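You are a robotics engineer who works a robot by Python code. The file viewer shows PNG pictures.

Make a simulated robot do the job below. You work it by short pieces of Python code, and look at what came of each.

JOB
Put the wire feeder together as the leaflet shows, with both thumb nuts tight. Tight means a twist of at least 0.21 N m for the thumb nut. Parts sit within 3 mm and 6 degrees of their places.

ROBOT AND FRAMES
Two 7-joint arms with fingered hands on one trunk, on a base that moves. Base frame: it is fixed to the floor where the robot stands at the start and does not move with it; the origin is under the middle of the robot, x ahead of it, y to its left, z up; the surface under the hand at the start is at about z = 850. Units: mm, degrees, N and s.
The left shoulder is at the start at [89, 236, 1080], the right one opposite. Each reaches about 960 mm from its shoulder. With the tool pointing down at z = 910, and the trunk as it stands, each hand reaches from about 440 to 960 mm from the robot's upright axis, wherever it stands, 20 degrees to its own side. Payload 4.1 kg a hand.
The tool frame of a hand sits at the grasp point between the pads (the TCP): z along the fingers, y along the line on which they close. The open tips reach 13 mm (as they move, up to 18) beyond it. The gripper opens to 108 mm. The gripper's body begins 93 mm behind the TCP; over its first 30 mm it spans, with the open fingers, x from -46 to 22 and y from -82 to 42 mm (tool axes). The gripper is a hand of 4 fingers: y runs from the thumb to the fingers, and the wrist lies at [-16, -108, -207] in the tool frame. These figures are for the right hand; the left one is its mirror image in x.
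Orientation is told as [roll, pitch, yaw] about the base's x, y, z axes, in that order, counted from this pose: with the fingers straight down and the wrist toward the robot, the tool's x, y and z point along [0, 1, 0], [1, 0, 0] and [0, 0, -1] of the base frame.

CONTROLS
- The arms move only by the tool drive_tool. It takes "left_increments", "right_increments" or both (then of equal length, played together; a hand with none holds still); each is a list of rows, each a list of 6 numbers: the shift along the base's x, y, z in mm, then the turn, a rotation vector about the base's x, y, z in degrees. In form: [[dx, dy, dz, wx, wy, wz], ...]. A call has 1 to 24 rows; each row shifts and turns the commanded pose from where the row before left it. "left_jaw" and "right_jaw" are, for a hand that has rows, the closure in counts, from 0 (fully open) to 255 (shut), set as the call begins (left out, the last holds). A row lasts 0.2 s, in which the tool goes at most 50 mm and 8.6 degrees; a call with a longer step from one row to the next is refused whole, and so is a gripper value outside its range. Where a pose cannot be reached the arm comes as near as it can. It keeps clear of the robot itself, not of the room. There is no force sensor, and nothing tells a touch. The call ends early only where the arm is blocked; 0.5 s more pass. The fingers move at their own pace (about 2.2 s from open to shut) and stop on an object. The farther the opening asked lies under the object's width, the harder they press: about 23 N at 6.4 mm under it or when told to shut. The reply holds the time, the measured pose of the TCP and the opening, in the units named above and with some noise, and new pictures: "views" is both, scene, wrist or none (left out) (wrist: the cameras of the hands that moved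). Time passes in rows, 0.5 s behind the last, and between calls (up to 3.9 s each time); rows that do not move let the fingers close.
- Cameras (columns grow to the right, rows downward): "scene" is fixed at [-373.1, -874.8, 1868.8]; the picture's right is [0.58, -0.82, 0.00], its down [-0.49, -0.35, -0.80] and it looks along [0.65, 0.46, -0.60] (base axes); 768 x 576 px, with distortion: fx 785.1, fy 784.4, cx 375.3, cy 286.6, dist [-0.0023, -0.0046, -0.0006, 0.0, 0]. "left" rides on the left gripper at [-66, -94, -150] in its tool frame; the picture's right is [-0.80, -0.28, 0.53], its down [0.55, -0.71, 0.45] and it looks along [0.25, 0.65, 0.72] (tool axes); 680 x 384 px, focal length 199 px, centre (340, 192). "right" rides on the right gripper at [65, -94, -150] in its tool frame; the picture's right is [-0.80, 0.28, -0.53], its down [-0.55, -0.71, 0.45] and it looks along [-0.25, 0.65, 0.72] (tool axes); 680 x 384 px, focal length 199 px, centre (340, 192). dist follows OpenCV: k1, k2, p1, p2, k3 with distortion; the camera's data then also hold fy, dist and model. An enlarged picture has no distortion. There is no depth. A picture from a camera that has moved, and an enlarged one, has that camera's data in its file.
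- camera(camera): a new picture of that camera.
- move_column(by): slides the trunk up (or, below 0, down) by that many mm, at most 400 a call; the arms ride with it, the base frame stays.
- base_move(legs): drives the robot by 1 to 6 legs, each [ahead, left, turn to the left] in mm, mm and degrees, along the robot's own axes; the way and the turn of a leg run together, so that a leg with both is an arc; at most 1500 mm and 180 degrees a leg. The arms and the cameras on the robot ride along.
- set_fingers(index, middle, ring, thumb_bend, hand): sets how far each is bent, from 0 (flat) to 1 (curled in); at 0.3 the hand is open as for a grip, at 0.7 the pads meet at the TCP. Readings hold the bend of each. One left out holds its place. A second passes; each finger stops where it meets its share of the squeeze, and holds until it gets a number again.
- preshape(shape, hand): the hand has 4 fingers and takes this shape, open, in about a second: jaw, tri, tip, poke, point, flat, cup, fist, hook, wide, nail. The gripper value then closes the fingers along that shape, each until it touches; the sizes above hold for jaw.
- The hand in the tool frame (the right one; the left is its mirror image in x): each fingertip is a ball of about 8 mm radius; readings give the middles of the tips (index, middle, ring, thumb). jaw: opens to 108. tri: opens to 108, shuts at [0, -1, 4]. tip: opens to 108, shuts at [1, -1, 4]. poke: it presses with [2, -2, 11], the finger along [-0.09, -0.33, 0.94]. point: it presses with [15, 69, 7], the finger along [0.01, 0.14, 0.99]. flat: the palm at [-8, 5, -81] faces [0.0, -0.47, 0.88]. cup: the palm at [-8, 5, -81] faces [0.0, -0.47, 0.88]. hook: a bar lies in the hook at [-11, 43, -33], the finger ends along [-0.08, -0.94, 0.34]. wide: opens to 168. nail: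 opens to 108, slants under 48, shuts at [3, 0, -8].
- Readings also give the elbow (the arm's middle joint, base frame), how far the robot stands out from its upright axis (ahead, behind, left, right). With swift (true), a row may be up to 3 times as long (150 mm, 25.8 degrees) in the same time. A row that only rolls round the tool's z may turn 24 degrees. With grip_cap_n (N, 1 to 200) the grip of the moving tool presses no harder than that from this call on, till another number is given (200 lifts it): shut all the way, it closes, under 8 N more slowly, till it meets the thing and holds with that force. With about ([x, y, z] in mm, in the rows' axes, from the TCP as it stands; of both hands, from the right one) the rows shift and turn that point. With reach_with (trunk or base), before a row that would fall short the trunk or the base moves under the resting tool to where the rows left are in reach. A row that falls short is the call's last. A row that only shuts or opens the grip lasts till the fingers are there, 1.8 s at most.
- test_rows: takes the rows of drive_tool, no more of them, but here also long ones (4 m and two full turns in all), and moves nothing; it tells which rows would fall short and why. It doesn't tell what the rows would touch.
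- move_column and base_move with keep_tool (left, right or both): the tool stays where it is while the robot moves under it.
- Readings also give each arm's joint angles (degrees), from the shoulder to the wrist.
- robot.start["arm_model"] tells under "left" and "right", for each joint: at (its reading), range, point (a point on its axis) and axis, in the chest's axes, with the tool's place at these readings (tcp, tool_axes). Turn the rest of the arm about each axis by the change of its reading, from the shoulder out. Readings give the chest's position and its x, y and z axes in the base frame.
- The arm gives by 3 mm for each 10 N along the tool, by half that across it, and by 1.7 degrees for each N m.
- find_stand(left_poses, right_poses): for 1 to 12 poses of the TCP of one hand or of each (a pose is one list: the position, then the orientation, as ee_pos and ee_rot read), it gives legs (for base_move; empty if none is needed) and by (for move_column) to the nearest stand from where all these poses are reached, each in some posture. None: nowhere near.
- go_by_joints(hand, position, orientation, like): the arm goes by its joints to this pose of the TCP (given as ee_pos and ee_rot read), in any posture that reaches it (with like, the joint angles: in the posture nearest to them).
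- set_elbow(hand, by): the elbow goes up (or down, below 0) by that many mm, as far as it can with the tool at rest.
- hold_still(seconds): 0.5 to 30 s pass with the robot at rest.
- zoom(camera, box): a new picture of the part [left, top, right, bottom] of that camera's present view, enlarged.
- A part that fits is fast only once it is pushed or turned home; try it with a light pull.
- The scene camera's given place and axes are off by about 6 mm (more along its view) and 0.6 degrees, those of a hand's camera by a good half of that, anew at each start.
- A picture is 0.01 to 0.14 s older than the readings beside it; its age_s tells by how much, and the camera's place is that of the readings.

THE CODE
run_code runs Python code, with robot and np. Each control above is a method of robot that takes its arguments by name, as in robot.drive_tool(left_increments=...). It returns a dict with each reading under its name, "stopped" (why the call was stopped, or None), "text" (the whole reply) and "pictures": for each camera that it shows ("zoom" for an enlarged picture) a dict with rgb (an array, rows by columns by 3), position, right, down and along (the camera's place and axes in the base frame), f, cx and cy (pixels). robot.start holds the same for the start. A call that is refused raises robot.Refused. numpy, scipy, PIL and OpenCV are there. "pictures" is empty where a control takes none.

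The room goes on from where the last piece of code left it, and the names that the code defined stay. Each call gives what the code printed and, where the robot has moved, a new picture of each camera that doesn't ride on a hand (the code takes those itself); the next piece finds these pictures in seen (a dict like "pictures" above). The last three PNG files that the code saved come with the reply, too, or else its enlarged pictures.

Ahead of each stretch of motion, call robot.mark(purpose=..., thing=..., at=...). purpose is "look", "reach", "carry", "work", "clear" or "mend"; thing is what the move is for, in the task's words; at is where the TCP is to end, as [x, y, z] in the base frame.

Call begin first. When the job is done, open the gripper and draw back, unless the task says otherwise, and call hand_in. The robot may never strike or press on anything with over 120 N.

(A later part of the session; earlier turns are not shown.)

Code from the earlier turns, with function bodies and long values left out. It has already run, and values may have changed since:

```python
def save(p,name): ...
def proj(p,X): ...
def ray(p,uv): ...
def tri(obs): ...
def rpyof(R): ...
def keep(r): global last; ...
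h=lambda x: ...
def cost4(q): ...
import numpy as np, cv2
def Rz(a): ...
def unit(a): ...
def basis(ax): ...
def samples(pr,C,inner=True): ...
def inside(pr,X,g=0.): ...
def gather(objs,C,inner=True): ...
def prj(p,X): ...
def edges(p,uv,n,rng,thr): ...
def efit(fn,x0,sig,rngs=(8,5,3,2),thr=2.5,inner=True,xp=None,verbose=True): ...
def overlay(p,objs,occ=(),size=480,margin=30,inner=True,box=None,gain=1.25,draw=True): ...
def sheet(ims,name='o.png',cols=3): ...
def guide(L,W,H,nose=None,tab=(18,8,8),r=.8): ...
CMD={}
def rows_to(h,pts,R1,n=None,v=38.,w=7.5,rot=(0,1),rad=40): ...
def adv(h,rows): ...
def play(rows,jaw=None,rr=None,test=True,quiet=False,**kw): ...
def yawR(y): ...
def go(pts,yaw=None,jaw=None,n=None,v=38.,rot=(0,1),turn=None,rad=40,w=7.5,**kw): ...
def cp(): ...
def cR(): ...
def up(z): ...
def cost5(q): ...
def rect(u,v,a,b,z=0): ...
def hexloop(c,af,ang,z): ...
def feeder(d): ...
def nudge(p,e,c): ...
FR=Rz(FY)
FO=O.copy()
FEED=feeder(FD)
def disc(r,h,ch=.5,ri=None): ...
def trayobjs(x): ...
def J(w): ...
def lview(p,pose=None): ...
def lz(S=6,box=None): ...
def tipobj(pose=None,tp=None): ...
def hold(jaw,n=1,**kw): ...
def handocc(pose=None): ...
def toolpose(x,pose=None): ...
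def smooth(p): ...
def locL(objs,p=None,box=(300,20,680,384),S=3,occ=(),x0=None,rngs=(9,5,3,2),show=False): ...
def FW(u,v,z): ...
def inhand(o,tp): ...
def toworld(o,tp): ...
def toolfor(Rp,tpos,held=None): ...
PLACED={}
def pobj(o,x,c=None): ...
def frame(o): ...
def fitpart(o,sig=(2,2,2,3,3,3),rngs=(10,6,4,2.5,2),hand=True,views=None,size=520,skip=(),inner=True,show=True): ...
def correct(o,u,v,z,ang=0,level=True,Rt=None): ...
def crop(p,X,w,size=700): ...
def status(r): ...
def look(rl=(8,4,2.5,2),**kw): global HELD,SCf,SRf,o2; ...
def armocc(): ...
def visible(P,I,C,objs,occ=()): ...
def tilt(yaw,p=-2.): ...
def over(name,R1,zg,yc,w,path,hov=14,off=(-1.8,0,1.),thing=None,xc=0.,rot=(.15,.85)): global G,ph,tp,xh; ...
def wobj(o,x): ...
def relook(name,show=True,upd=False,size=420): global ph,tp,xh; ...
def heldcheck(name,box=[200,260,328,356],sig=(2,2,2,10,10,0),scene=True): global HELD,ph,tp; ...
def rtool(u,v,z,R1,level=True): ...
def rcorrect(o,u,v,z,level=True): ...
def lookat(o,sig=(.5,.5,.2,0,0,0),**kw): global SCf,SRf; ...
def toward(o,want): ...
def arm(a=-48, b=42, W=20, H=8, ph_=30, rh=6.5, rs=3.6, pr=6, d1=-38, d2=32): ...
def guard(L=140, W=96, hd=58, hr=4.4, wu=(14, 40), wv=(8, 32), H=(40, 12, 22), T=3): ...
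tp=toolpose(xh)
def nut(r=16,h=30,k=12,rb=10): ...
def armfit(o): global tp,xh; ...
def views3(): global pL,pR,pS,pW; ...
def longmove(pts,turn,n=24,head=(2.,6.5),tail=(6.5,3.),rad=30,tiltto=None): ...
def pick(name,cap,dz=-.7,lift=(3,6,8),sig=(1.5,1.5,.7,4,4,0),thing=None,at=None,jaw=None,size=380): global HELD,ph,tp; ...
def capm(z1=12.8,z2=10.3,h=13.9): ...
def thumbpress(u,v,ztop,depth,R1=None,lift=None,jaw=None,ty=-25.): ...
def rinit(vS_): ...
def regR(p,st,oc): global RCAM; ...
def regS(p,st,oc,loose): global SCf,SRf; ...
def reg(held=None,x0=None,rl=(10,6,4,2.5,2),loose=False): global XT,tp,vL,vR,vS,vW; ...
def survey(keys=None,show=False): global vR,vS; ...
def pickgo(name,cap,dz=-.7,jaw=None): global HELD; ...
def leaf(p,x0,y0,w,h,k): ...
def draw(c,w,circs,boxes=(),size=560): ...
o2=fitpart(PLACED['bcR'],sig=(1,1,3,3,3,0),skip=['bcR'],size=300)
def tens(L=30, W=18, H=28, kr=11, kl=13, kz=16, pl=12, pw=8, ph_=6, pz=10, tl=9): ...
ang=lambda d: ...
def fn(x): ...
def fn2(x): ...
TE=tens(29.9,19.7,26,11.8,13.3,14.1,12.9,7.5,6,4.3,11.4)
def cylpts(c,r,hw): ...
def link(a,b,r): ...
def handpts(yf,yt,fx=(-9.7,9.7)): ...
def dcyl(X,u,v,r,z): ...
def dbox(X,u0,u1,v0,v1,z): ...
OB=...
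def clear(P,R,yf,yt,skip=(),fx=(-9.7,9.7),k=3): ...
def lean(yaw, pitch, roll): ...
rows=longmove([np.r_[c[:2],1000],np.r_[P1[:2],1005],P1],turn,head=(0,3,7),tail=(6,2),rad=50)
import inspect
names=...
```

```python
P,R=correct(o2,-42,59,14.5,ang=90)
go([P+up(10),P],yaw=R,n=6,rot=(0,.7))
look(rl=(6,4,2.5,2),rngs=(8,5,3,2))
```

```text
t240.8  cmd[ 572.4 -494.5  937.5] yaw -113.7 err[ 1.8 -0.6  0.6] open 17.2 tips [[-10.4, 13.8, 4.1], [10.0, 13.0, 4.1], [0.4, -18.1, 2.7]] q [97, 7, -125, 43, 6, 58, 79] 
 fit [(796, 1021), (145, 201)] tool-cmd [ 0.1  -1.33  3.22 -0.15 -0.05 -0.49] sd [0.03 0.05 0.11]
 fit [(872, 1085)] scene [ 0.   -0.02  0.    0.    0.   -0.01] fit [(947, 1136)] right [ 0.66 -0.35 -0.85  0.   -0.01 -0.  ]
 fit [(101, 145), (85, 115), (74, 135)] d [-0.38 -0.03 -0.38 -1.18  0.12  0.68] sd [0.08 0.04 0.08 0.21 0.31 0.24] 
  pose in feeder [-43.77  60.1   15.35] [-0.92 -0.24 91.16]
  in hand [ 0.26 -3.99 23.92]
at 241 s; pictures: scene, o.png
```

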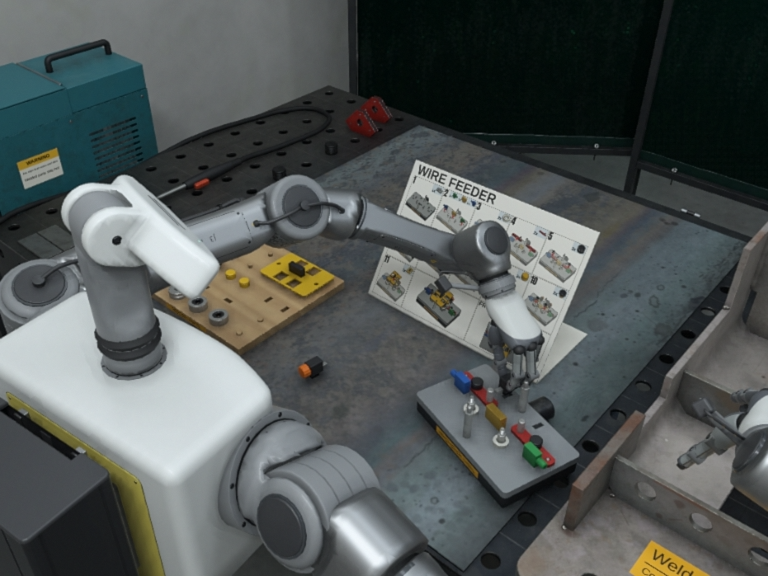

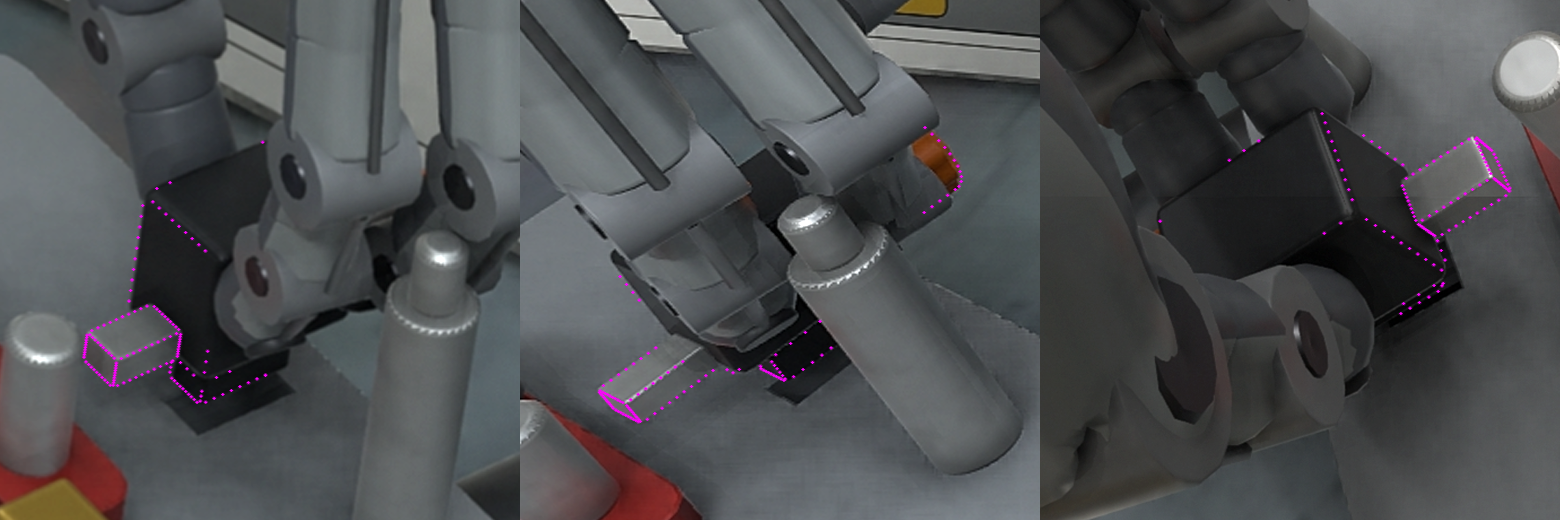

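```python
P,R=correct(o2,-42,59,13.2,ang=90)
go([P],yaw=R,n=2,quiet=True)
look(rl=(4,2.5,2),rngs=(5,3,2),show=False)
```

```text
fit [(501, 1040), (63, 206)] tool-cmd [ 1.17 -0.78  4.9  -0.18  0.17 -0.22] sd [0.04 0.06 0.14]
 fit [(872, 1079)] scene [-0.    0.01  0.    0.    0.    0.01] fit [(938, 1132)] right [ 0.94  0.02 -0.85 -0.02 -0.   -0.  ]
 fit [(107, 144), (86, 115), (49, 133)] d [-0.39  0.86  0.37  0.84 -1.09  0.96] sd [0.09 0.04 0.08 0.17 0.28 0.26] 
  pose in feeder [-43.1   60.66  15.25] [ 0.67 -1.22 91.23]
  in hand [ 1.27 -4.16 23.54]
at 242 s; pictures: scene, 2271_zoom.png, 2272_zoom.png, 2273_zoom.png
```

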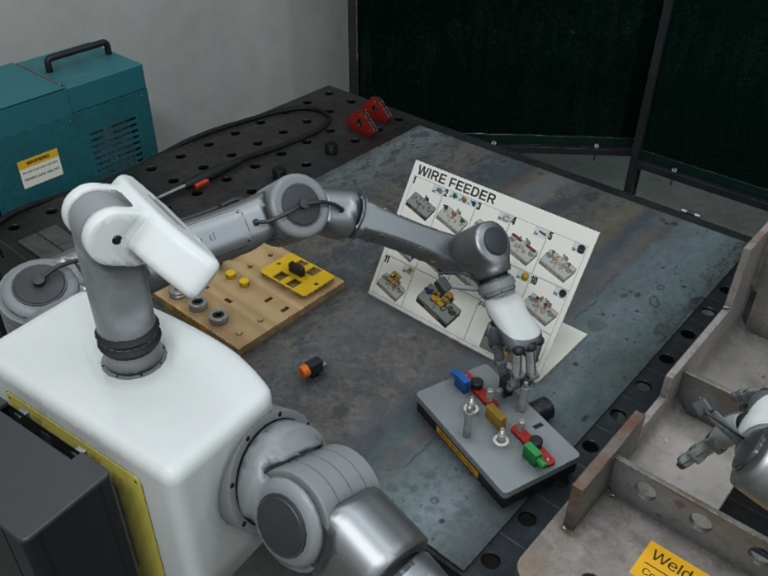

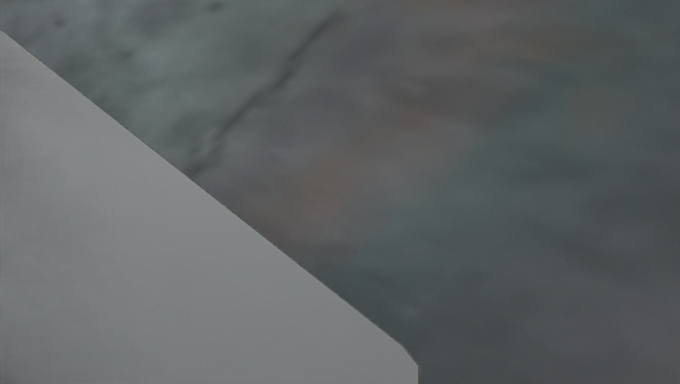

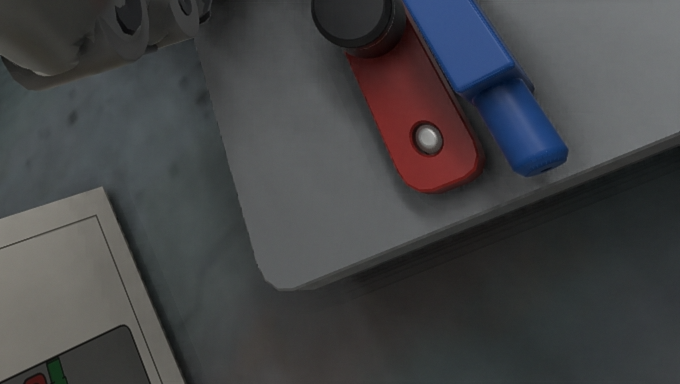

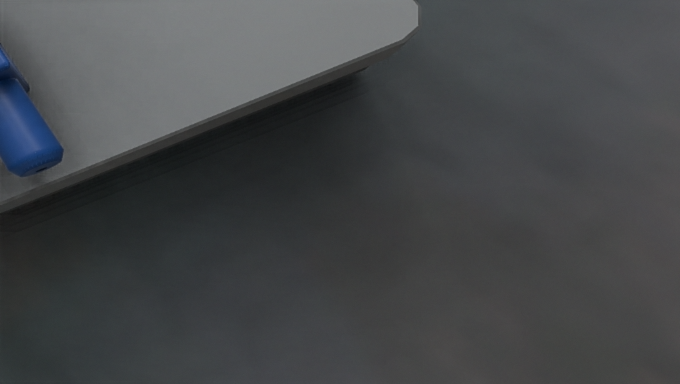

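```python
look(rl=(10,6,4,2.5,2),rngs=(8,5,3,2),show=False)
pt=FW(-8,58,62)
from PIL import Image
ims=[]
for cam in ('scene','right','left'):
    c=robot.camera(camera=cam)['pictures'][cam]
    d=pt-np.array(c['position']);z=d@np.array(c['along']);px=c['cx']+c['f']*(d@np.array(c['right']))/z;py=c['cy']+c['f']*(d@np.array(c['down']))/z
    hw=55*c['f']/z;print(cam,px,py,hw)
    H,W=c['rgb'].shape[:2]
    b=[int(max(0,px-hw)),int(max(0,py-hw)),int(min(W,px+hw)),int(min(H,py+hw))]
    z_=robot.zoom(camera=cam,box=b)['pictures']['zoom']['rgb']
    im=Image.fromarray(z_);im=im.resize((int(600*im.width/im.height),600));ims.append(np.array(im))
Image.fromarray(np.hstack(ims)).save('o.png')
```

```text
fit [(824, 1045), (155, 206)] tool-cmd [ 2.07 -0.79  5.03 -0.24  0.04  0.09] sd [0.03 0.05 0.1 ]
 fit [(865, 1081)] scene [ 0. -0. -0.  0.  0. -0.] fit [(935, 1135)] right [ 0.93 -0.   -0.83 -0.03 -0.    0.  ]
 fit [(107, 145), (87, 121), (73, 135)] d [ 0.04 -0.61 -0.54 -0.72  0.58  0.45] sd [0.08 0.04 0.08 0.21 0.28 0.23] 
  pose in feeder [-43.54  60.79  14.84] [ 0.1  -0.63 91.98]
  in hand [ 0.53 -4.27 24.06]
scene 527.0314908212417 375.47099537217923 32.9259970468484
right 164.48261347852144 249.69119277844814 30.79809755043339
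left 320.67346584184065 191.6787861704387 56.81769727391038
at 242 s; pictures: none, as the robot has not moved
```

```python
import os
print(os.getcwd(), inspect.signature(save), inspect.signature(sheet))
sheet(ims)
```

```text
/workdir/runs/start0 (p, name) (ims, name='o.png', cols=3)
at 242 s; pictures: none, as the robot has not moved
```

View /workdir/runs/start0/o.png

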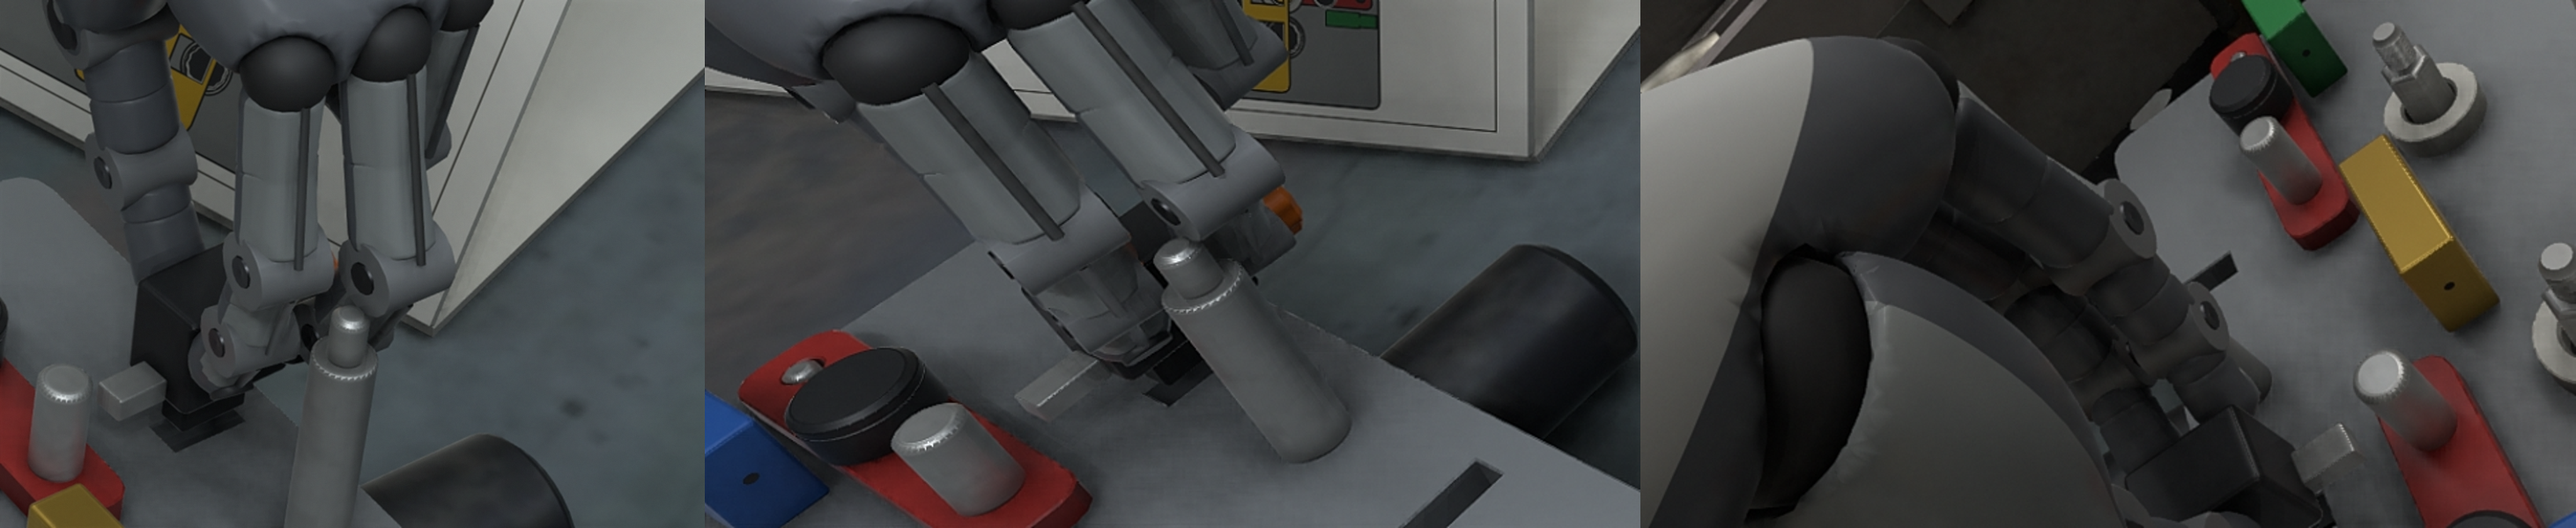

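```python
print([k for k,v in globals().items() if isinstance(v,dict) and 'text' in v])
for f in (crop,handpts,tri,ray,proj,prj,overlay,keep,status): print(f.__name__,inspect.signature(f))
print(vS.keys(), vS['rgb'].shape, vR['rgb'].shape)
import cv2
def cropat(v,pt,mm=45,size=760):
    p=np.ravel(proj(v,np.array(pt)));d=(np.array(pt)-v['position'])@v['along'];hw=mm*v['f']/d
    s=size/(2*hw);M=np.array([[s,0,-s*(p[0]-hw)],[0,s,-s*(p[1]-hw)]])
    w=dict(v);w['rgb']=cv2.warpAffine(v['rgb'],M,(size,size),flags=cv2.INTER_CUBIC);w['f']=v['f']*s;w['cx']=s*(v['cx']-p[0]+hw);w['cy']=s*(v['cy']-p[1]+hw)
    return w
cS=cropat(vS,FW(-10,58,65),32);cRr=cropat(vR,FW(-10,58,65),32)
sheet([cS['rgb'],cRr['rgb']],name='k.png',cols=2)
```

```text
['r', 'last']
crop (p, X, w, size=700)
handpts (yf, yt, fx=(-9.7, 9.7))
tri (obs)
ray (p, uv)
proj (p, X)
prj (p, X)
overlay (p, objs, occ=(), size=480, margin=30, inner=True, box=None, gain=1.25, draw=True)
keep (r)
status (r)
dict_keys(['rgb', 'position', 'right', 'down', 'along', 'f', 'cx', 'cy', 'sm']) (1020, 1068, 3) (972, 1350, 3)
at 242 s; pictures: k.png
```

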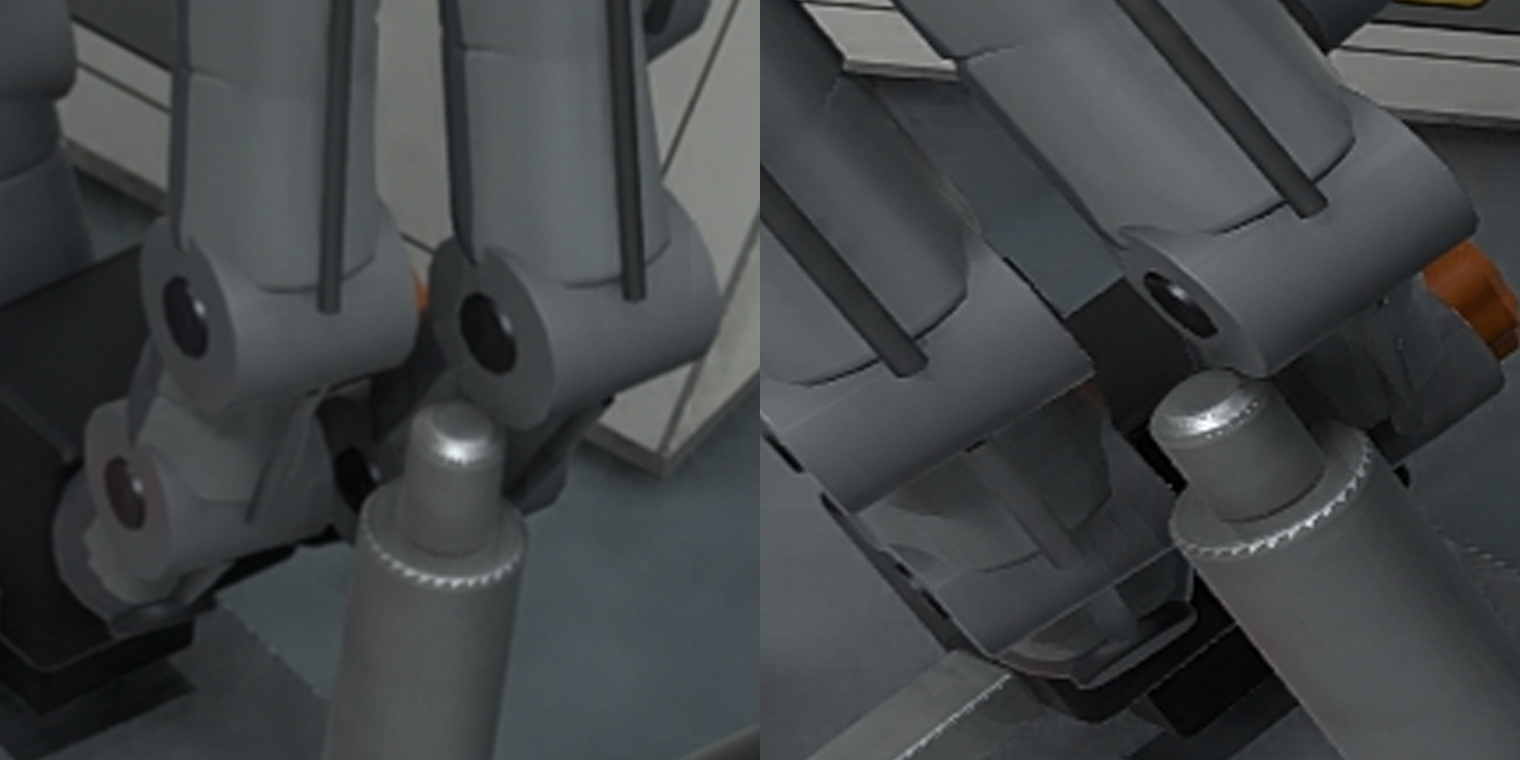

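```python
def inF(X): return FR.T@(np.array(X)-FO)
def tri2(a,b):
    A=np.zeros((3,3));B=np.zeros(3);L=[]
    for v,uv in (a,b):
        d=v['along']+v['right']*(uv[0]-v['cx'])/v['f']+v['down']*(uv[1]-v['cy'])/v['f'];d=d/np.linalg.norm(d);M=np.eye(3)-np.outer(d,d);A+=M;B+=M@v['position'];L.append((M,v['position']))
    X=np.linalg.solve(A,B);return X,[np.linalg.norm(M@(X-p)).round(2) for M,p in L]
for nm,a,b in (('midPIP side',(489,333),(1181-760,305)),('pin top',(455,425),(1203-760,400)),('mid tendon',(635,298),(1312-760,212)),('idx tendon',(330,311),(910-760,372))):
    X,e=tri2((cS,a),(cRr,b));print(nm,inF(X),e,'tool',tp[1].T@(X-tp[0]))
print(last['text'])
H=handpts(13.8,-17.8);print(type(H),np.shape(H) if not isinstance(H,(list,tuple)) else [np.shape(h) for h in H])
```

```text
midPIP side [-1.12 60.79 76.22] [np.float64(0.05), np.float64(0.05)] tool [  1.2   43.27 -33.44]
pin top [-0.67 58.13 67.31] [np.float64(0.08), np.float64(0.08)] tool [ -1.56  42.95 -24.55]
mid tendon [ 6.47 69.15 82.49] [np.float64(0.01), np.float64(0.01)] tool [  9.62  51.36 -38.94]
idx tendon [-4.5  45.73 83.09] [np.float64(0.01), np.float64(0.01)] tool [-13.78  40.49 -40.75]
time_s: 241.7
left_ee_pos: [573.9, -495.6, 937.6]
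left_ee_rot: [0.5, -5.2, -114.4]
left_opening: 16.8
left_shape: tri
left_bend: [0.66, 0.67, 1.0, 0.62]
left_fingertips: [[-9.0, 14.2, 3.8], [10.0, 13.0, 4.1], [26.6, -5.1, -70.3], [0.4, -18.1, 2.7]]
left_joint angles: [97.4, 7.0, -124.6, 44.0, 5.8, 57.0, 78.4]
left_elbow: [402.0, -158.6, 1241.1]
right_ee_pos: [447.2, -829.6, 1128.8]
right_ee_rot: [34.8, -11.3, -18.3]
right_opening: 107.9
right_shape: jaw
right_bend: [0.3, 0.3, 0.3, 0.3]
right_fingertips: [[8.7, 61.4, 3.9], [-9.2, 62.6, 4.1], [-28.5, 61.8, -0.2], [-6.9, -60.7, 2.7]]
right_joint angles: [-20.8, 75.0, 38.7, 99.4, -80.3, 54.5, -161.6]
right_elbow: [-36.9, -909.1, 1141.4]
left joints allow a turn about the tool's z of: [10.0, -90.0]
trunk travel left (down, up): [-723.0, 217.0]
robot x, y, heading: [-60.3, -294.0, 0.4]
stands out: [757.0, 289.0, 312.0, 728.0]
chest position: [-53.7, -298.6, 1214.9]
chest axes: [[1.0, 0.006, -0.0043], [-0.006, 1.0, 0.0024], [0.0044, -0.0024, 1.0]]
<class 'numpy.ndarray'> (5040, 3)
at 242 s; pictures: none, as the robot has not moved
```

```python
def onx(v,uv,x):
    d=v['along']+v['right']*(uv[0]-v['cx'])/v['f']+v['down']*(uv[1]-v['cy'])/v['f'];d=tp[1].T@d;p=tp[1].T@(v['position']-tp[0]);return p+d*(x-p[0])/d[0]
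print('idx PIP',onx(cS,(187,315),-22.3),'idx DIP',onx(cS,(124,492),-19.5),'mid DIP',onx(cS,(357,480),1.2))
H=handpts(13.5,-18)
for z0 in range(-80,16,8):
    m=(abs(H[:,2]-z0)<4)
    a=H[m&(H[:,0]>0)&(H[:,1]>0)];b=H[m&(H[:,0]<0)&(H[:,1]>0)];c=H[m&(H[:,1]<0)]
    print(z0,[ (q[:,1].max().round(1) if k<2 else q[:,1].min().round(1)) if len(q) else None for k,q in enumerate((a,b,c))])
print([f for f in FEED if f[0] not in('cyl',)][:12])
c2=cropat(vS,tp[0]+tp[1]@[0,10,-40],70);c3=cropat(vR,tp[0]+tp[1]@[0,10,-40],70)
sheet([c2['rgb'],c3['rgb']],name='k.png',cols=2)
```

```text
idx PIP [-22.3   32.55 -38.78] idx DIP [-19.5   22.43 -11.41] mid DIP [ 1.2  28.04 -7.07]
-80 [np.float64(48.2), np.float64(45.6), np.float64(-52.4)]
-72 [np.float64(40.4), np.float64(40.4), np.float64(-53.7)]
-64 [np.float64(39.7), np.float64(39.7), np.float64(-55.0)]
-56 [np.float64(39.0), np.float64(39.0), np.float64(-56.2)]
-48 [np.float64(38.3), np.float64(38.3), np.float64(-57.1)]
-40 [np.float64(37.7), np.float64(37.7), np.float64(-53.8)]
-32 [np.float64(37.0), np.float64(37.0), np.float64(-46.6)]
-24 [np.float64(32.9), np.float64(32.9), np.float64(-41.5)]
-16 [np.float64(30.7), np.float64(30.7), np.float64(-39.2)]
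-8 [np.float64(28.0), np.float64(28.0), np.float64(-35.8)]
0 [np.float64(24.8), np.float64(24.8), np.float64(-29.7)]
8 [np.float64(21.3), np.float64(21.3), np.float64(-26.0)]
[('loop', [(np.float64(-105.35), np.float64(-4.325), 0), (np.float64(-105.35), np.float64(4.325), 0), (np.float64(-86.65), np.float64(4.325), 0), (np.float64(-86.65), np.float64(-4.325), 0)]), ('loop', [(np.float64(-9.35), np.float64(-4.325), 0), (np.float64(-9.35), np.float64(4.325), 0), (np.float64(9.35), np.float64(4.325), 0), (np.float64(9.35), np.float64(-4.325), 0)]), ('loop', [(np.float64(86.65), np.float64(-4.325), 0), (np.float64(86.65), np.float64(4.325), 0), (np.float64(105.35), np.float64(4.325), 0), (np.float64(105.35), np.float64(-4.325), 0)]), ('loop', [(np.float64(-46.325), np.float64(49.65), 0), (np.float64(-46.325), np.float64(68.35), 0), (np.float64(-37.675), np.float64(68.35), 0), (np.float64(-37.675), np.float64(49.65), 0)]), ('loop', [(np.float64(37.675), np.float64(49.65), 0), (np.float64(37.675), np.float64(68.35), 0), (np.float64(46.325), np.float64(68.35), 0), (np.float64(46.325), np.float64(49.65), 0)]), ('ocyl', (np.float64(-42.0), np.float64(-20.0), 0), (0, 0, 1), 7, 22.5), ('seg', (-115, np.float64(-78.0), 0), (115, np.float64(-78.0), 0), 16), ('seg', (np.float64(-128.0), -65, 0), (np.float64(-128.0), 65, 0), 10), ('ocyl', (np.float64(42.0), np.float64(-20.0), 0), (0, 0, 1), 7, 22.5), ('seg', (-115, np.float64(78.0), 0), (115, np.float64(78.0), 0), 16), ('seg', (np.float64(128.0), -65, 0), (np.float64(128.0), 65, 0), 10)]
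at 242 s; pictures: k.png
```

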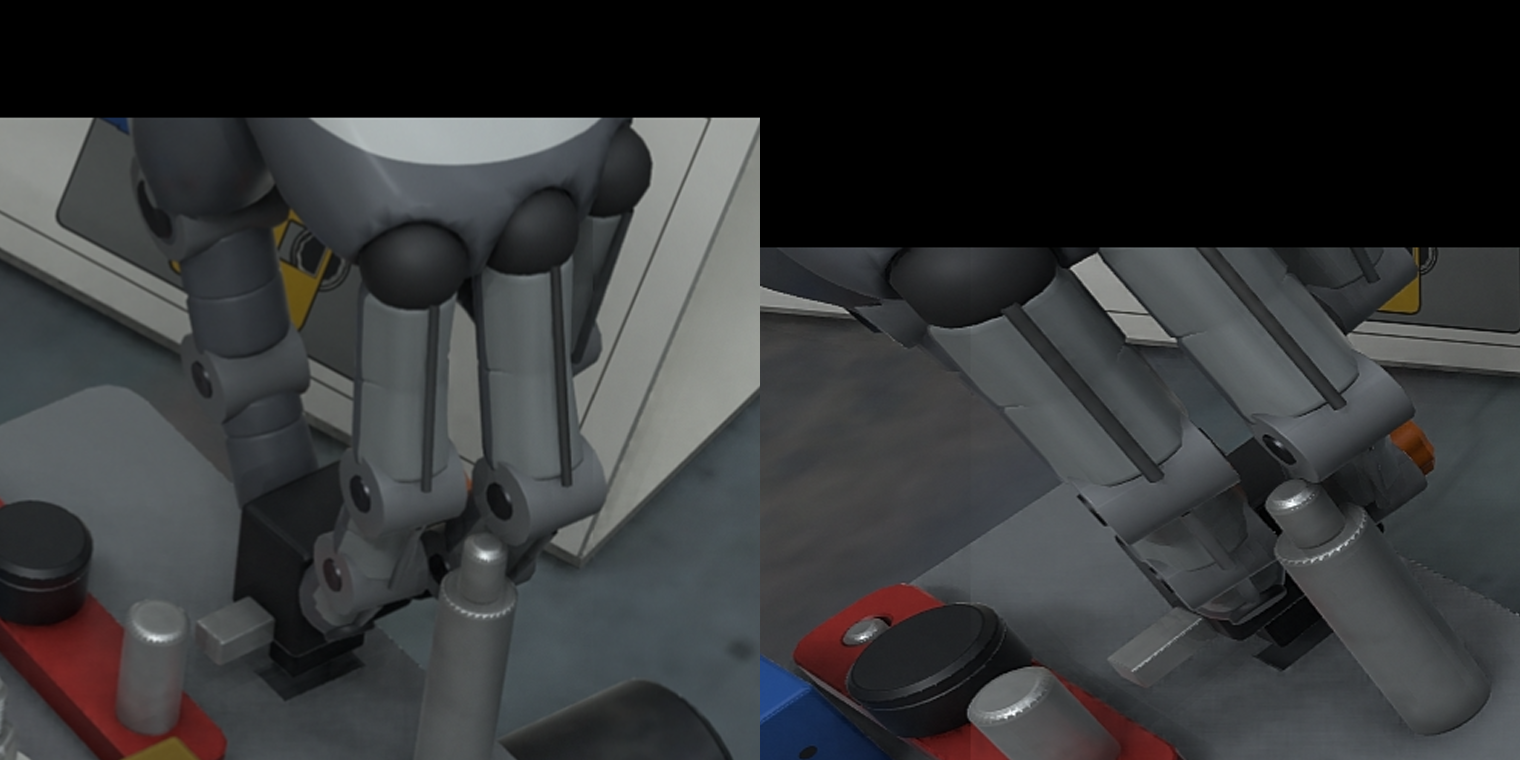

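```python
for x in (-22,-21,-20,-19,-18): print(x,onx(cS,(187,315),x),onx(cS,(124,492),x))
print('thumb IP',[onx(c2,(203,378),x).round(1) for x in(-10,-8,-6)],'thumb MCP',[onx(c2,(155,212),x).round(1) for x in(-12,-8,-4)])
for nm,a,b in (('idx tendon top',(434,308),(1008-760,308)),('idx MCP ball',(412,262),(968-760,262))):
    X,e=tri2((c2,a),(c3,b));print(nm,e,'tool',tp[1].T@(X-tp[0]))
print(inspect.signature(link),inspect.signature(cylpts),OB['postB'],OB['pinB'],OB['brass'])
```

```text
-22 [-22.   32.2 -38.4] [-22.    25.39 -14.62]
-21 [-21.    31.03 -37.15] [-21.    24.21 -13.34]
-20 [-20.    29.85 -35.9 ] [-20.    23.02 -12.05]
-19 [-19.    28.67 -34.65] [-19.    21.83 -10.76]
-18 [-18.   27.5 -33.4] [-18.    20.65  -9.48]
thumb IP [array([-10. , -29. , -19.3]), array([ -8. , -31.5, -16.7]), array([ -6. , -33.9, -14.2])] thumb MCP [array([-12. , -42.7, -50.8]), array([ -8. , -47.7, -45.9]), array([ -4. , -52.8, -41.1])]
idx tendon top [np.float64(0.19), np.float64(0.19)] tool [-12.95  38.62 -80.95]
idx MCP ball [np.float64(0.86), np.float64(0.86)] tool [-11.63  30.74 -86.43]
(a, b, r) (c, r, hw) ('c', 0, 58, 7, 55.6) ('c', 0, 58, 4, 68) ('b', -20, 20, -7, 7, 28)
at 242 s; pictures: none, as the robot has not moved
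```

```python
_hp0=handpts
def knuck(c,r,hw):
    a=np.linspace(0,2*np.pi,24,endpoint=False);return np.array([[c[0]+x,c[1]+rr*np.cos(t),c[2]+rr*np.sin(t)] for x in np.linspace(-hw,hw,9) for t in a for rr in ((r,) if abs(x)<hw-.1 else (r,r*.6,r*.2))])
def handpts(yf,yt,fx=(-9.7,9.7)):
    H=_hp0(yf,yt,fx);d=yf-13.5;out=[H]
    F=[[(-12,30.5,-86),(-13,31.8+.45*d,-37.5),(-11.5,23+.8*d,-12)],[(9.7,36,-85),(9.7,43.3+.42*d,-33.4),(9.7,28+.8*d,-7)]]
    for f in F:
        f=np.array(f,float);out+=[knuck(f[1],8,8.5),knuck(f[2],7,8)]
        for a,b,r in((f[0],f[1],8),(f[1],f[2],6.5)): out+=[knuck(a+(b-a)*t,r,7.5) for t in np.linspace(0,1,7)[1:-1]]
    return np.vstack(out)
print('now',clear(tp[0],tp[1],13.5,-18))
from scipy.spatial.transform import Rotation as Rot
def tposeT(z,ru,rv_,rz=0,u=-42,v=59):
    Rt=FR@Rot.from_rotvec(np.radians([ru,rv_,0])).as_matrix()@Rz(90+rz)
    tb=FW(u,v,z-11.4) if z>=0 else None
    # tab bottom centre on the slot's axis
    org=tb+Rt@np.array([0,0,11.4]);dR=Rt@o2[0].T
    return org+dR@(tp[0]-o2[1]),dR@tp[1],Rt
for ru in (0,-3,-4,-5,-6):
  for rv_ in (0,-2,-4,-6):
    print(ru,rv_,[clear(*tposeT(z,ru,rv_)[:2],13.5,-18,k=1)[0] for z in (11,7,4,1)])
```

```text
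now [('postB', -0.8), ('pinB', -0.1), ('rpinL', 20.1)]
0 0 [('postB', -4.9), ('postB', -5.7), ('postB', -6.1), ('postB', -6.1)]
0 -2 [('pinB', -3.2), ('postB', -4.3), ('postB', -5.2), ('postB', -5.6)]
0 -4 [('pinB', -2.5), ('pinB', -3.4), ('pinB', -3.4), ('postB', -4.2)]
0 -6 [('pinB', -0.5), ('pinB', -2.1), ('pinB', -3.5), ('pinB', -3.5)]
-3 0 [('postB', -3.1), ('postB', -3.3), ('postB', -3.3), ('postB', -3.3)]
-3 -2 [('postB', -1.9), ('postB', -2.9), ('postB', -3.0), ('postB', -3.1)]
-3 -4 [('pinB', -0.7), ('postB', -1.5), ('postB', -2.0), ('postB', -2.7)]
-3 -6 [('pinB', 0.9), ('pinB', -0.6), ('pinB', -0.9), ('postB', -1.4)]
-4 0 [('postB', -2.2), ('postB', -2.3), ('postB', -2.3), ('postB', -2.3)]
-4 -2 [('postB', -1.4), ('postB', -2.0), ('postB', -2.1), ('postB', -2.1)]
-4 -4 [('postB', -0.1), ('postB', -1.0), ('postB', -1.3), ('postB', -1.7)]
-4 -6 [('pinB', 1.5), ('pinB', 0.3), ('postB', -0.0), ('postB', -0.6)]
-5 0 [('postB', -1.4), ('postB', -1.4), ('postB', -1.4), ('postB', -1.6)]
-5 -2 [('postB', -0.6), ('postB', -1.1), ('postB', -1.1), ('postB', -1.1)]
-5 -4 [('postB', 0.6), ('postB', -0.2), ('postB', -0.5), ('postB', -0.7)]
-5 -6 [('postB', 2.1), ('postB', 1.2), ('postB', 0.7), ('postB', 0.2)]
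-6 0 [('postB', -0.5), ('postB', -0.5), ('pinB', -0.9), ('pinB', -1.0)]
-6 -2 [('postB', 0.1), ('postB', -0.1), ('postB', -0.1), ('postB', -0.4)]
-6 -4 [('postB', 1.3), ('postB', 0.6), ('postB', 0.4), ('postB', 0.4)]
-6 -6 [('postB', 2.7), ('postB', 1.9), ('postB', 1.6), ('postB', 1.2)]
at 242 s; pictures: none, as the robot has not moved
```

```python
Pw,Rw,Rt=tposeT(15.5,-6,-5)
Rc=Rw@tp[1].T@cR()
Pc=Pw-np.array([-1.3,-1.9,2.2])
print(Pc-cp(),rpyof(Rc))
robot.mark(purpose='mend',thing='tensioner (knuckle touched the back post)',at=Pw.round().tolist())
go([cp()+up(4),Pc+up(1),Pc],yaw=Rc,n=4,rad=2,rot=(.2,1))
look(rl=(10,6,4,2.5,2),rngs=(8,5,3,2))
print(clear(tp[0],tp[1],13.5,-18), 'tab bottom',inF(o2[1]+o2[0]@[0,0,-11.4]))
```

```text
[5.67 1.52 3.43] [  -5.4    -9.25 -116.24]
t243.0  cmd[ 575.9 -494.1  938.7] yaw -116.2 err[ 1.1 -2.8  0.1] open 17.4 tips [[-9.0, 14.2, 3.8], [10.0, 14.2, 4.1], [-0.8, -17.0, 2.3]] q [90, -4, -142, 15, 24, 80, 78] 
 fit [(802, 995), (183, 232)] tool-cmd [-0.2  -2.78  1.97 -0.2  -0.06 -0.68] sd [0.03 0.05 0.11]
 fit [(885, 1092)] scene [-0.  0.  0. -0.  0. -0.] fit [(940, 1146)] right [ 0.25 -0.52 -0.74 -0.01 -0.03 -0.01]
 fit [(104, 163), (91, 136), (77, 132)] d [ 0.78 -0.16  0.48  1.    0.69 -1.48] sd [0.09 0.03 0.08 0.2  0.33 0.25] 
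  pose in feeder [-42.06  61.6   15.61] [-5.1  -4.01 87.54]
  in hand [ 0.51 -3.57 23.72]
[('postB', 3.1), ('pinB', 4.3), ('plate', 21.5)] tab bottom [-41.27  60.59   4.28]
at 243 s; pictures: scene, o.png
```

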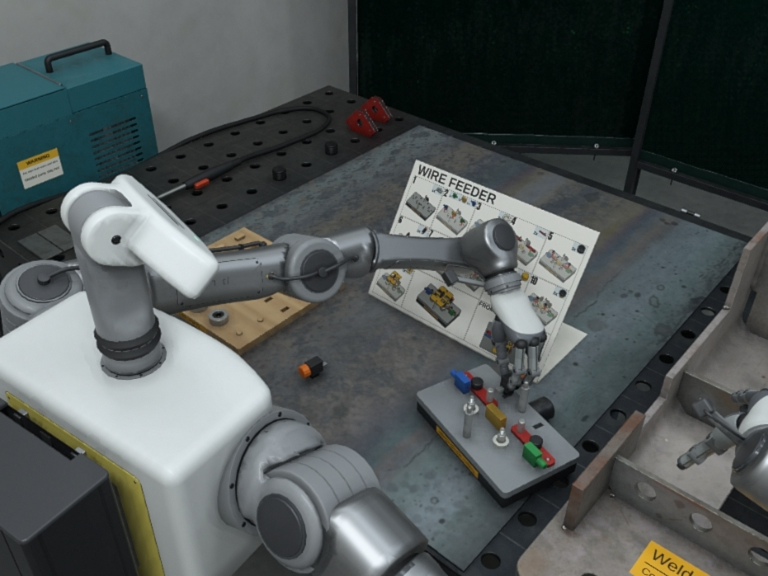

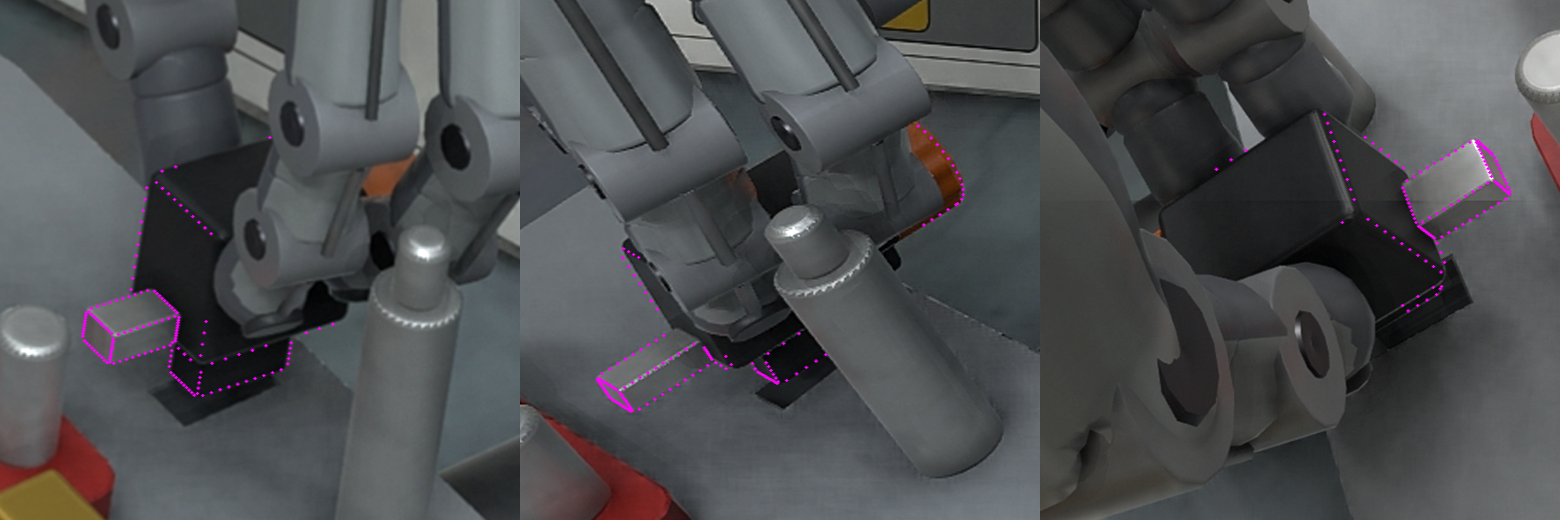

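```python
def tabto(u,v,z,dyaw=0.,dR=None):
    tb=o2[1]+o2[0]@[0,0,-11.4];dR=Rz(dyaw) if dR is None else dR
    P,R=CMD['left'];Pn=FW(u,v,z)+dR@(tp[0]-tb);return P+(Pn-tp[0]),dR@R
robot.mark(purpose='carry',thing='tensioner into the left slot',at=(cp()-up(12)).round().tolist())
P,R=tabto(-42,59,2.3,1.8)
go([P],yaw=R,n=2)
look(rl=(6,4,2.5,2),rngs=(5,3,2))
print(clear(tp[0],tp[1],13.5,-18), 'tab bottom',inF(o2[1]+o2[0]@[0,0,-11.4]))
```

```text
t244.0  cmd[ 574.8 -492.6  936.8] yaw -114.4 err[ 1.6 -2.8 -0.9] open 16.4 tips [[-9.8, 14.1, 4.5], [9.9, 14.0, 4.7], [0.1, -18.1, 3.2]] q [89, -1, -120, 20, 1, 76, 82] 
 fit [(814, 994), (186, 232)] tool-cmd [-0.28 -2.6   1.65 -0.04  0.06 -1.  ] sd [0.03 0.06 0.11]
 fit [(885, 1090)] scene [ 0.  0.  0. -0.  0. -0.] fit [(948, 1142)] right [ 0.52 -0.71 -0.62  0.02 -0.02 -0.  ]
 fit [(105, 153), (88, 134), (84, 135)] d [-0.31 -0.12 -0.26  0.57 -0.41 -0.99] sd [0.08 0.03 0.08 0.19 0.28 0.23] 
  pose in feeder [-43.26  59.72  13.06] [-4.68 -4.38 88.  ]
  in hand [ 0.5  -3.86 23.94]
[('postB', 2.6), ('pinB', 3.6), ('plate', 19.2)] tab bottom [-42.39  58.79   1.73]
at 244 s; pictures: scene, o.png
```

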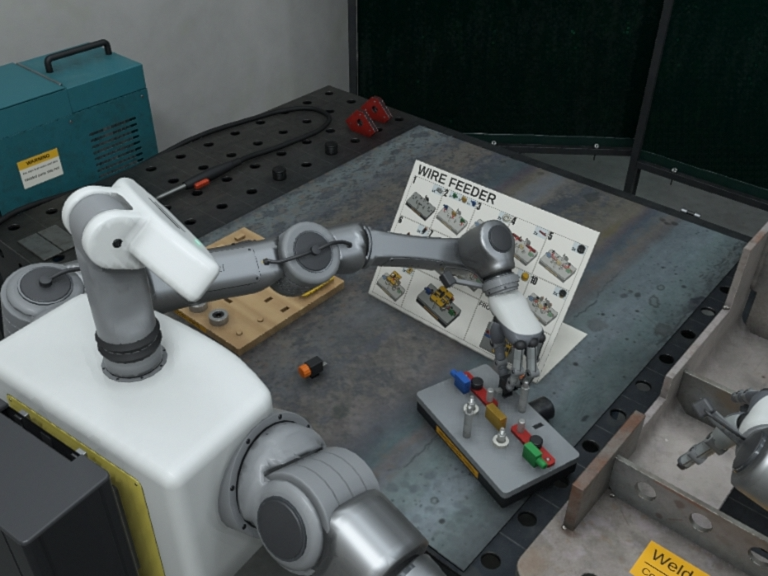

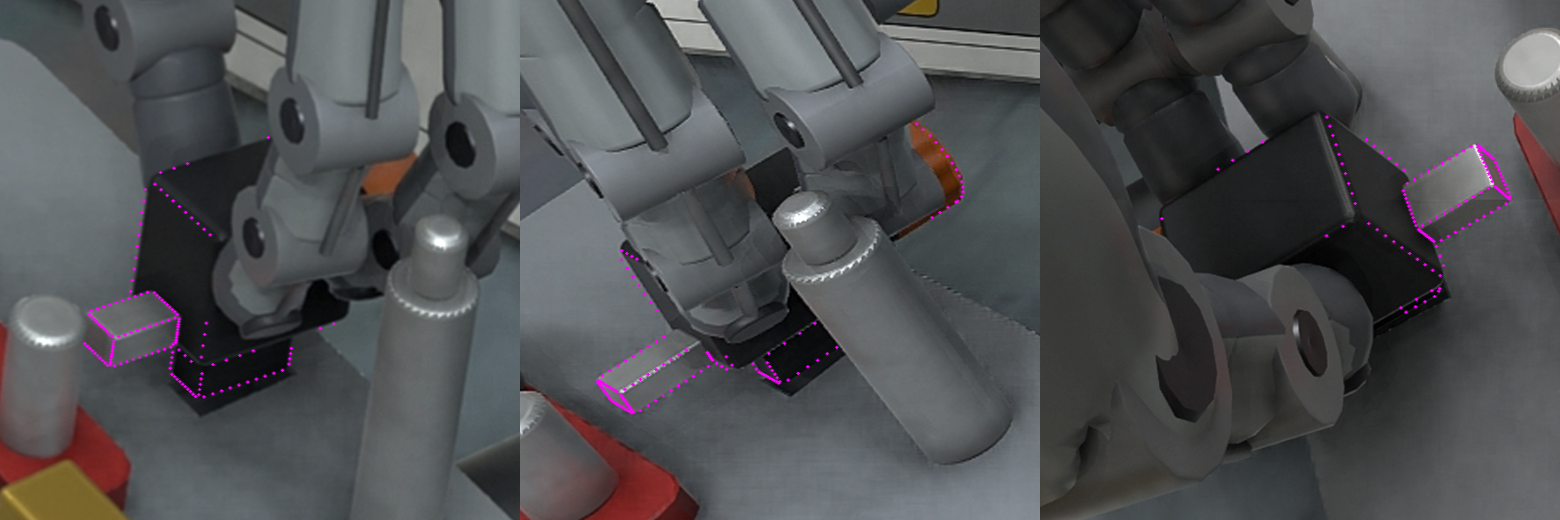

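```python
P0,R=tabto(-41.95,58.9,.8,1.5);P1,_=tabto(-41.7,58.7,-6.5,1.5)
go([P0,P1],yaw=R,n=5,rad=.5,rot=(0,.3))
look(rl=(6,4,2.5,2),rngs=(8,5,3,2))
print(clear(tp[0],tp[1],13.5,-18), 'tab bottom',inF(o2[1]+o2[0]@[0,0,-11.4]))
```

```text
t245.5  cmd[ 574.4 -493.2  928.5] yaw -112.9 err[ 1.  -0.5 -1.1] open 17.0 tips [[-9.8, 14.1, 4.5], [9.9, 14.0, 4.7], [0.1, -18.1, 3.2]] q [89, 2, -118, 25, 0, 72, 83] 
 fit [(776, 947), (160, 201)] tool-cmd [-0.81 -2.03  2.04 -0.23 -0.01 -0.85] sd [0.03 0.06 0.11]
 fit [(874, 1070)] scene [ 0. -0.  0. -0.  0.  0.] fit [(939, 1136)] right [ 0.49 -0.37 -0.67 -0.   -0.03 -0.01]
 fit [(101, 158), (91, 136), (63, 135)] d [-0.43  0.33 -0.33 -0.49  0.72  1.17] sd [0.09 0.03 0.09 0.23 0.39 0.25] 
  pose in feeder [-43.36  59.21   4.87] [-4.81 -4.03 90.86]
  in hand [ 0.79 -4.44 24.16]
[('postB', 1.5), ('pinB', 3.1), ('plate', 11.3)] tab bottom [-42.56  58.26  -6.46]
at 246 s; pictures: scene, o.png
```

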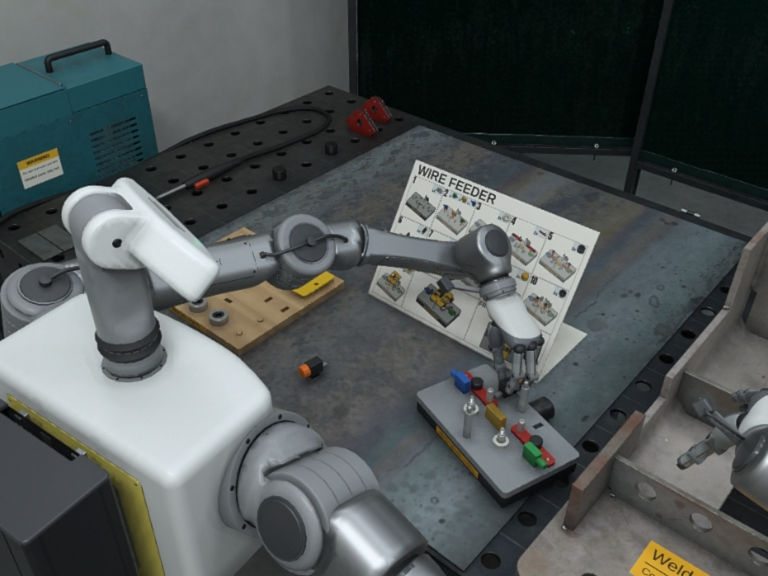

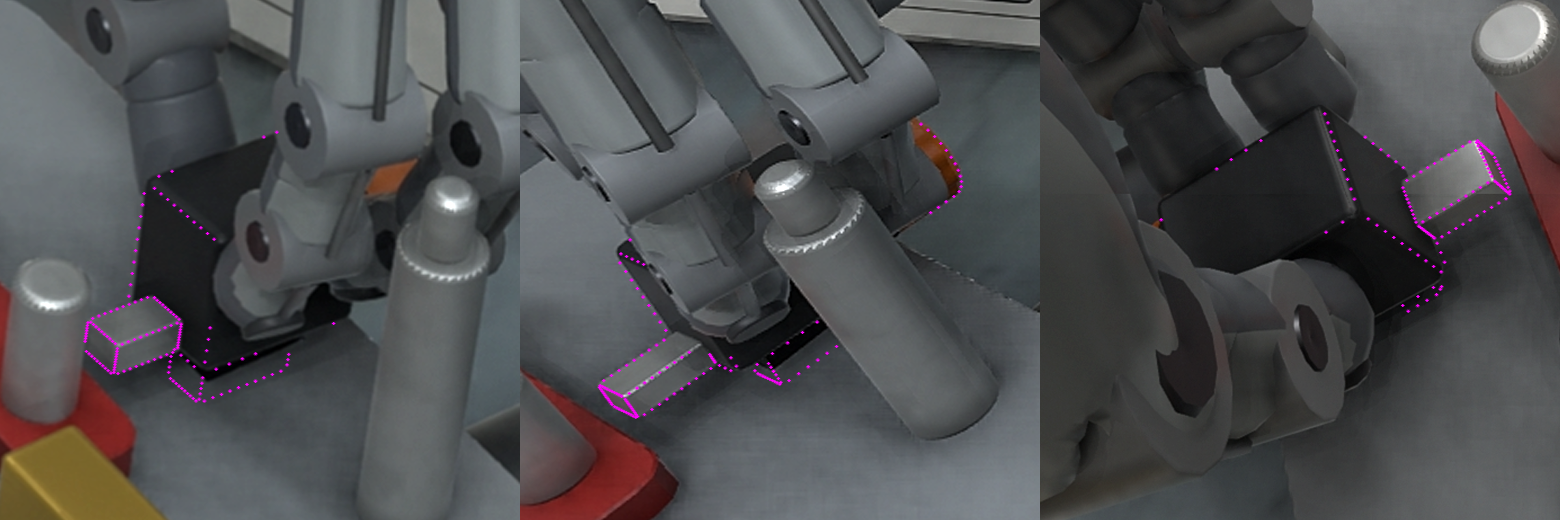

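```python
robot.mark(purpose='clear',thing='left tensioner',at=(cp()+up(30)).round().tolist())
hold(J(23),n=1,grip_cap_n=200)
R1=tilt(-25,0)
T=FW(-42,59,26)-R1@np.array([.7,-25,14.3])-XT[:3]
robot.mark(purpose='reach',thing='left tensioner, to press it home',at=T.round().tolist())
c=cp();ax=-cR()[:,2]
pts=[c+ax*14,c+ax*30,T+up(24),T+up(12)]
rws=rows_to if False else None
go(pts,yaw=R1,n=15,rot=(.18,1),rad=8,jaw=J(23))
PLACED['tL']=(FR@Rz(90),FW(-42,59,0),TE)
HELD=None
views3();tl=PLACED.pop('tL');reg(None,x0=XT,rl=(12,8,4,2.5,2));o2=fitpart(tl,rngs=(14,10,6,4,2.5,2))
```

```text
t247.1  cmd[ 574.4 -493.2  928.5] yaw -112.9 err[-0.9 -0.3  0.3] open 20.4 tips [[-10.1, 16.6, 3.9], [9.7, 16.0, 4.0], [1.9, -19.3, 3.4]] q [90, 3, -117, 28, -1, 70, 83] 
t252.5  cmd[ 594.9 -504.5  951.4] yaw -25.0 err[-2.5 -1.7  1.4] open 23.0 tips [[-9.3, 18.1, 4.1], [8.4, 19.7, 4.3], [1.9, -20.0, 3.4]] q [103, 14, -107, 87, 58, -45, 90] 
 fit [(448, 1083), (29, 76)] tool-cmd [-0.22 -1.15  2.77 -0.    0.86 -1.51] sd [0.07 0.04 0.16]
 fit [(877, 1104)] scene [-0.01  0.01  0.    0.   -0.    0.  ] fit [(932, 1147)] right [ 0.47 -0.41 -0.74 -0.   -0.02 -0.02]
 fit [(129, 202), (131, 202), (91, 167)] d [-0.4   0.19 -0.27 -0.22  0.36  0.61] sd [0.05 0.04 0.1  0.18 0.25 0.14] 
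  pose in feeder [-42.47  59.15  -0.26] [-0.22  0.36 90.61]
at 253 s; pictures: scene, o.png
```

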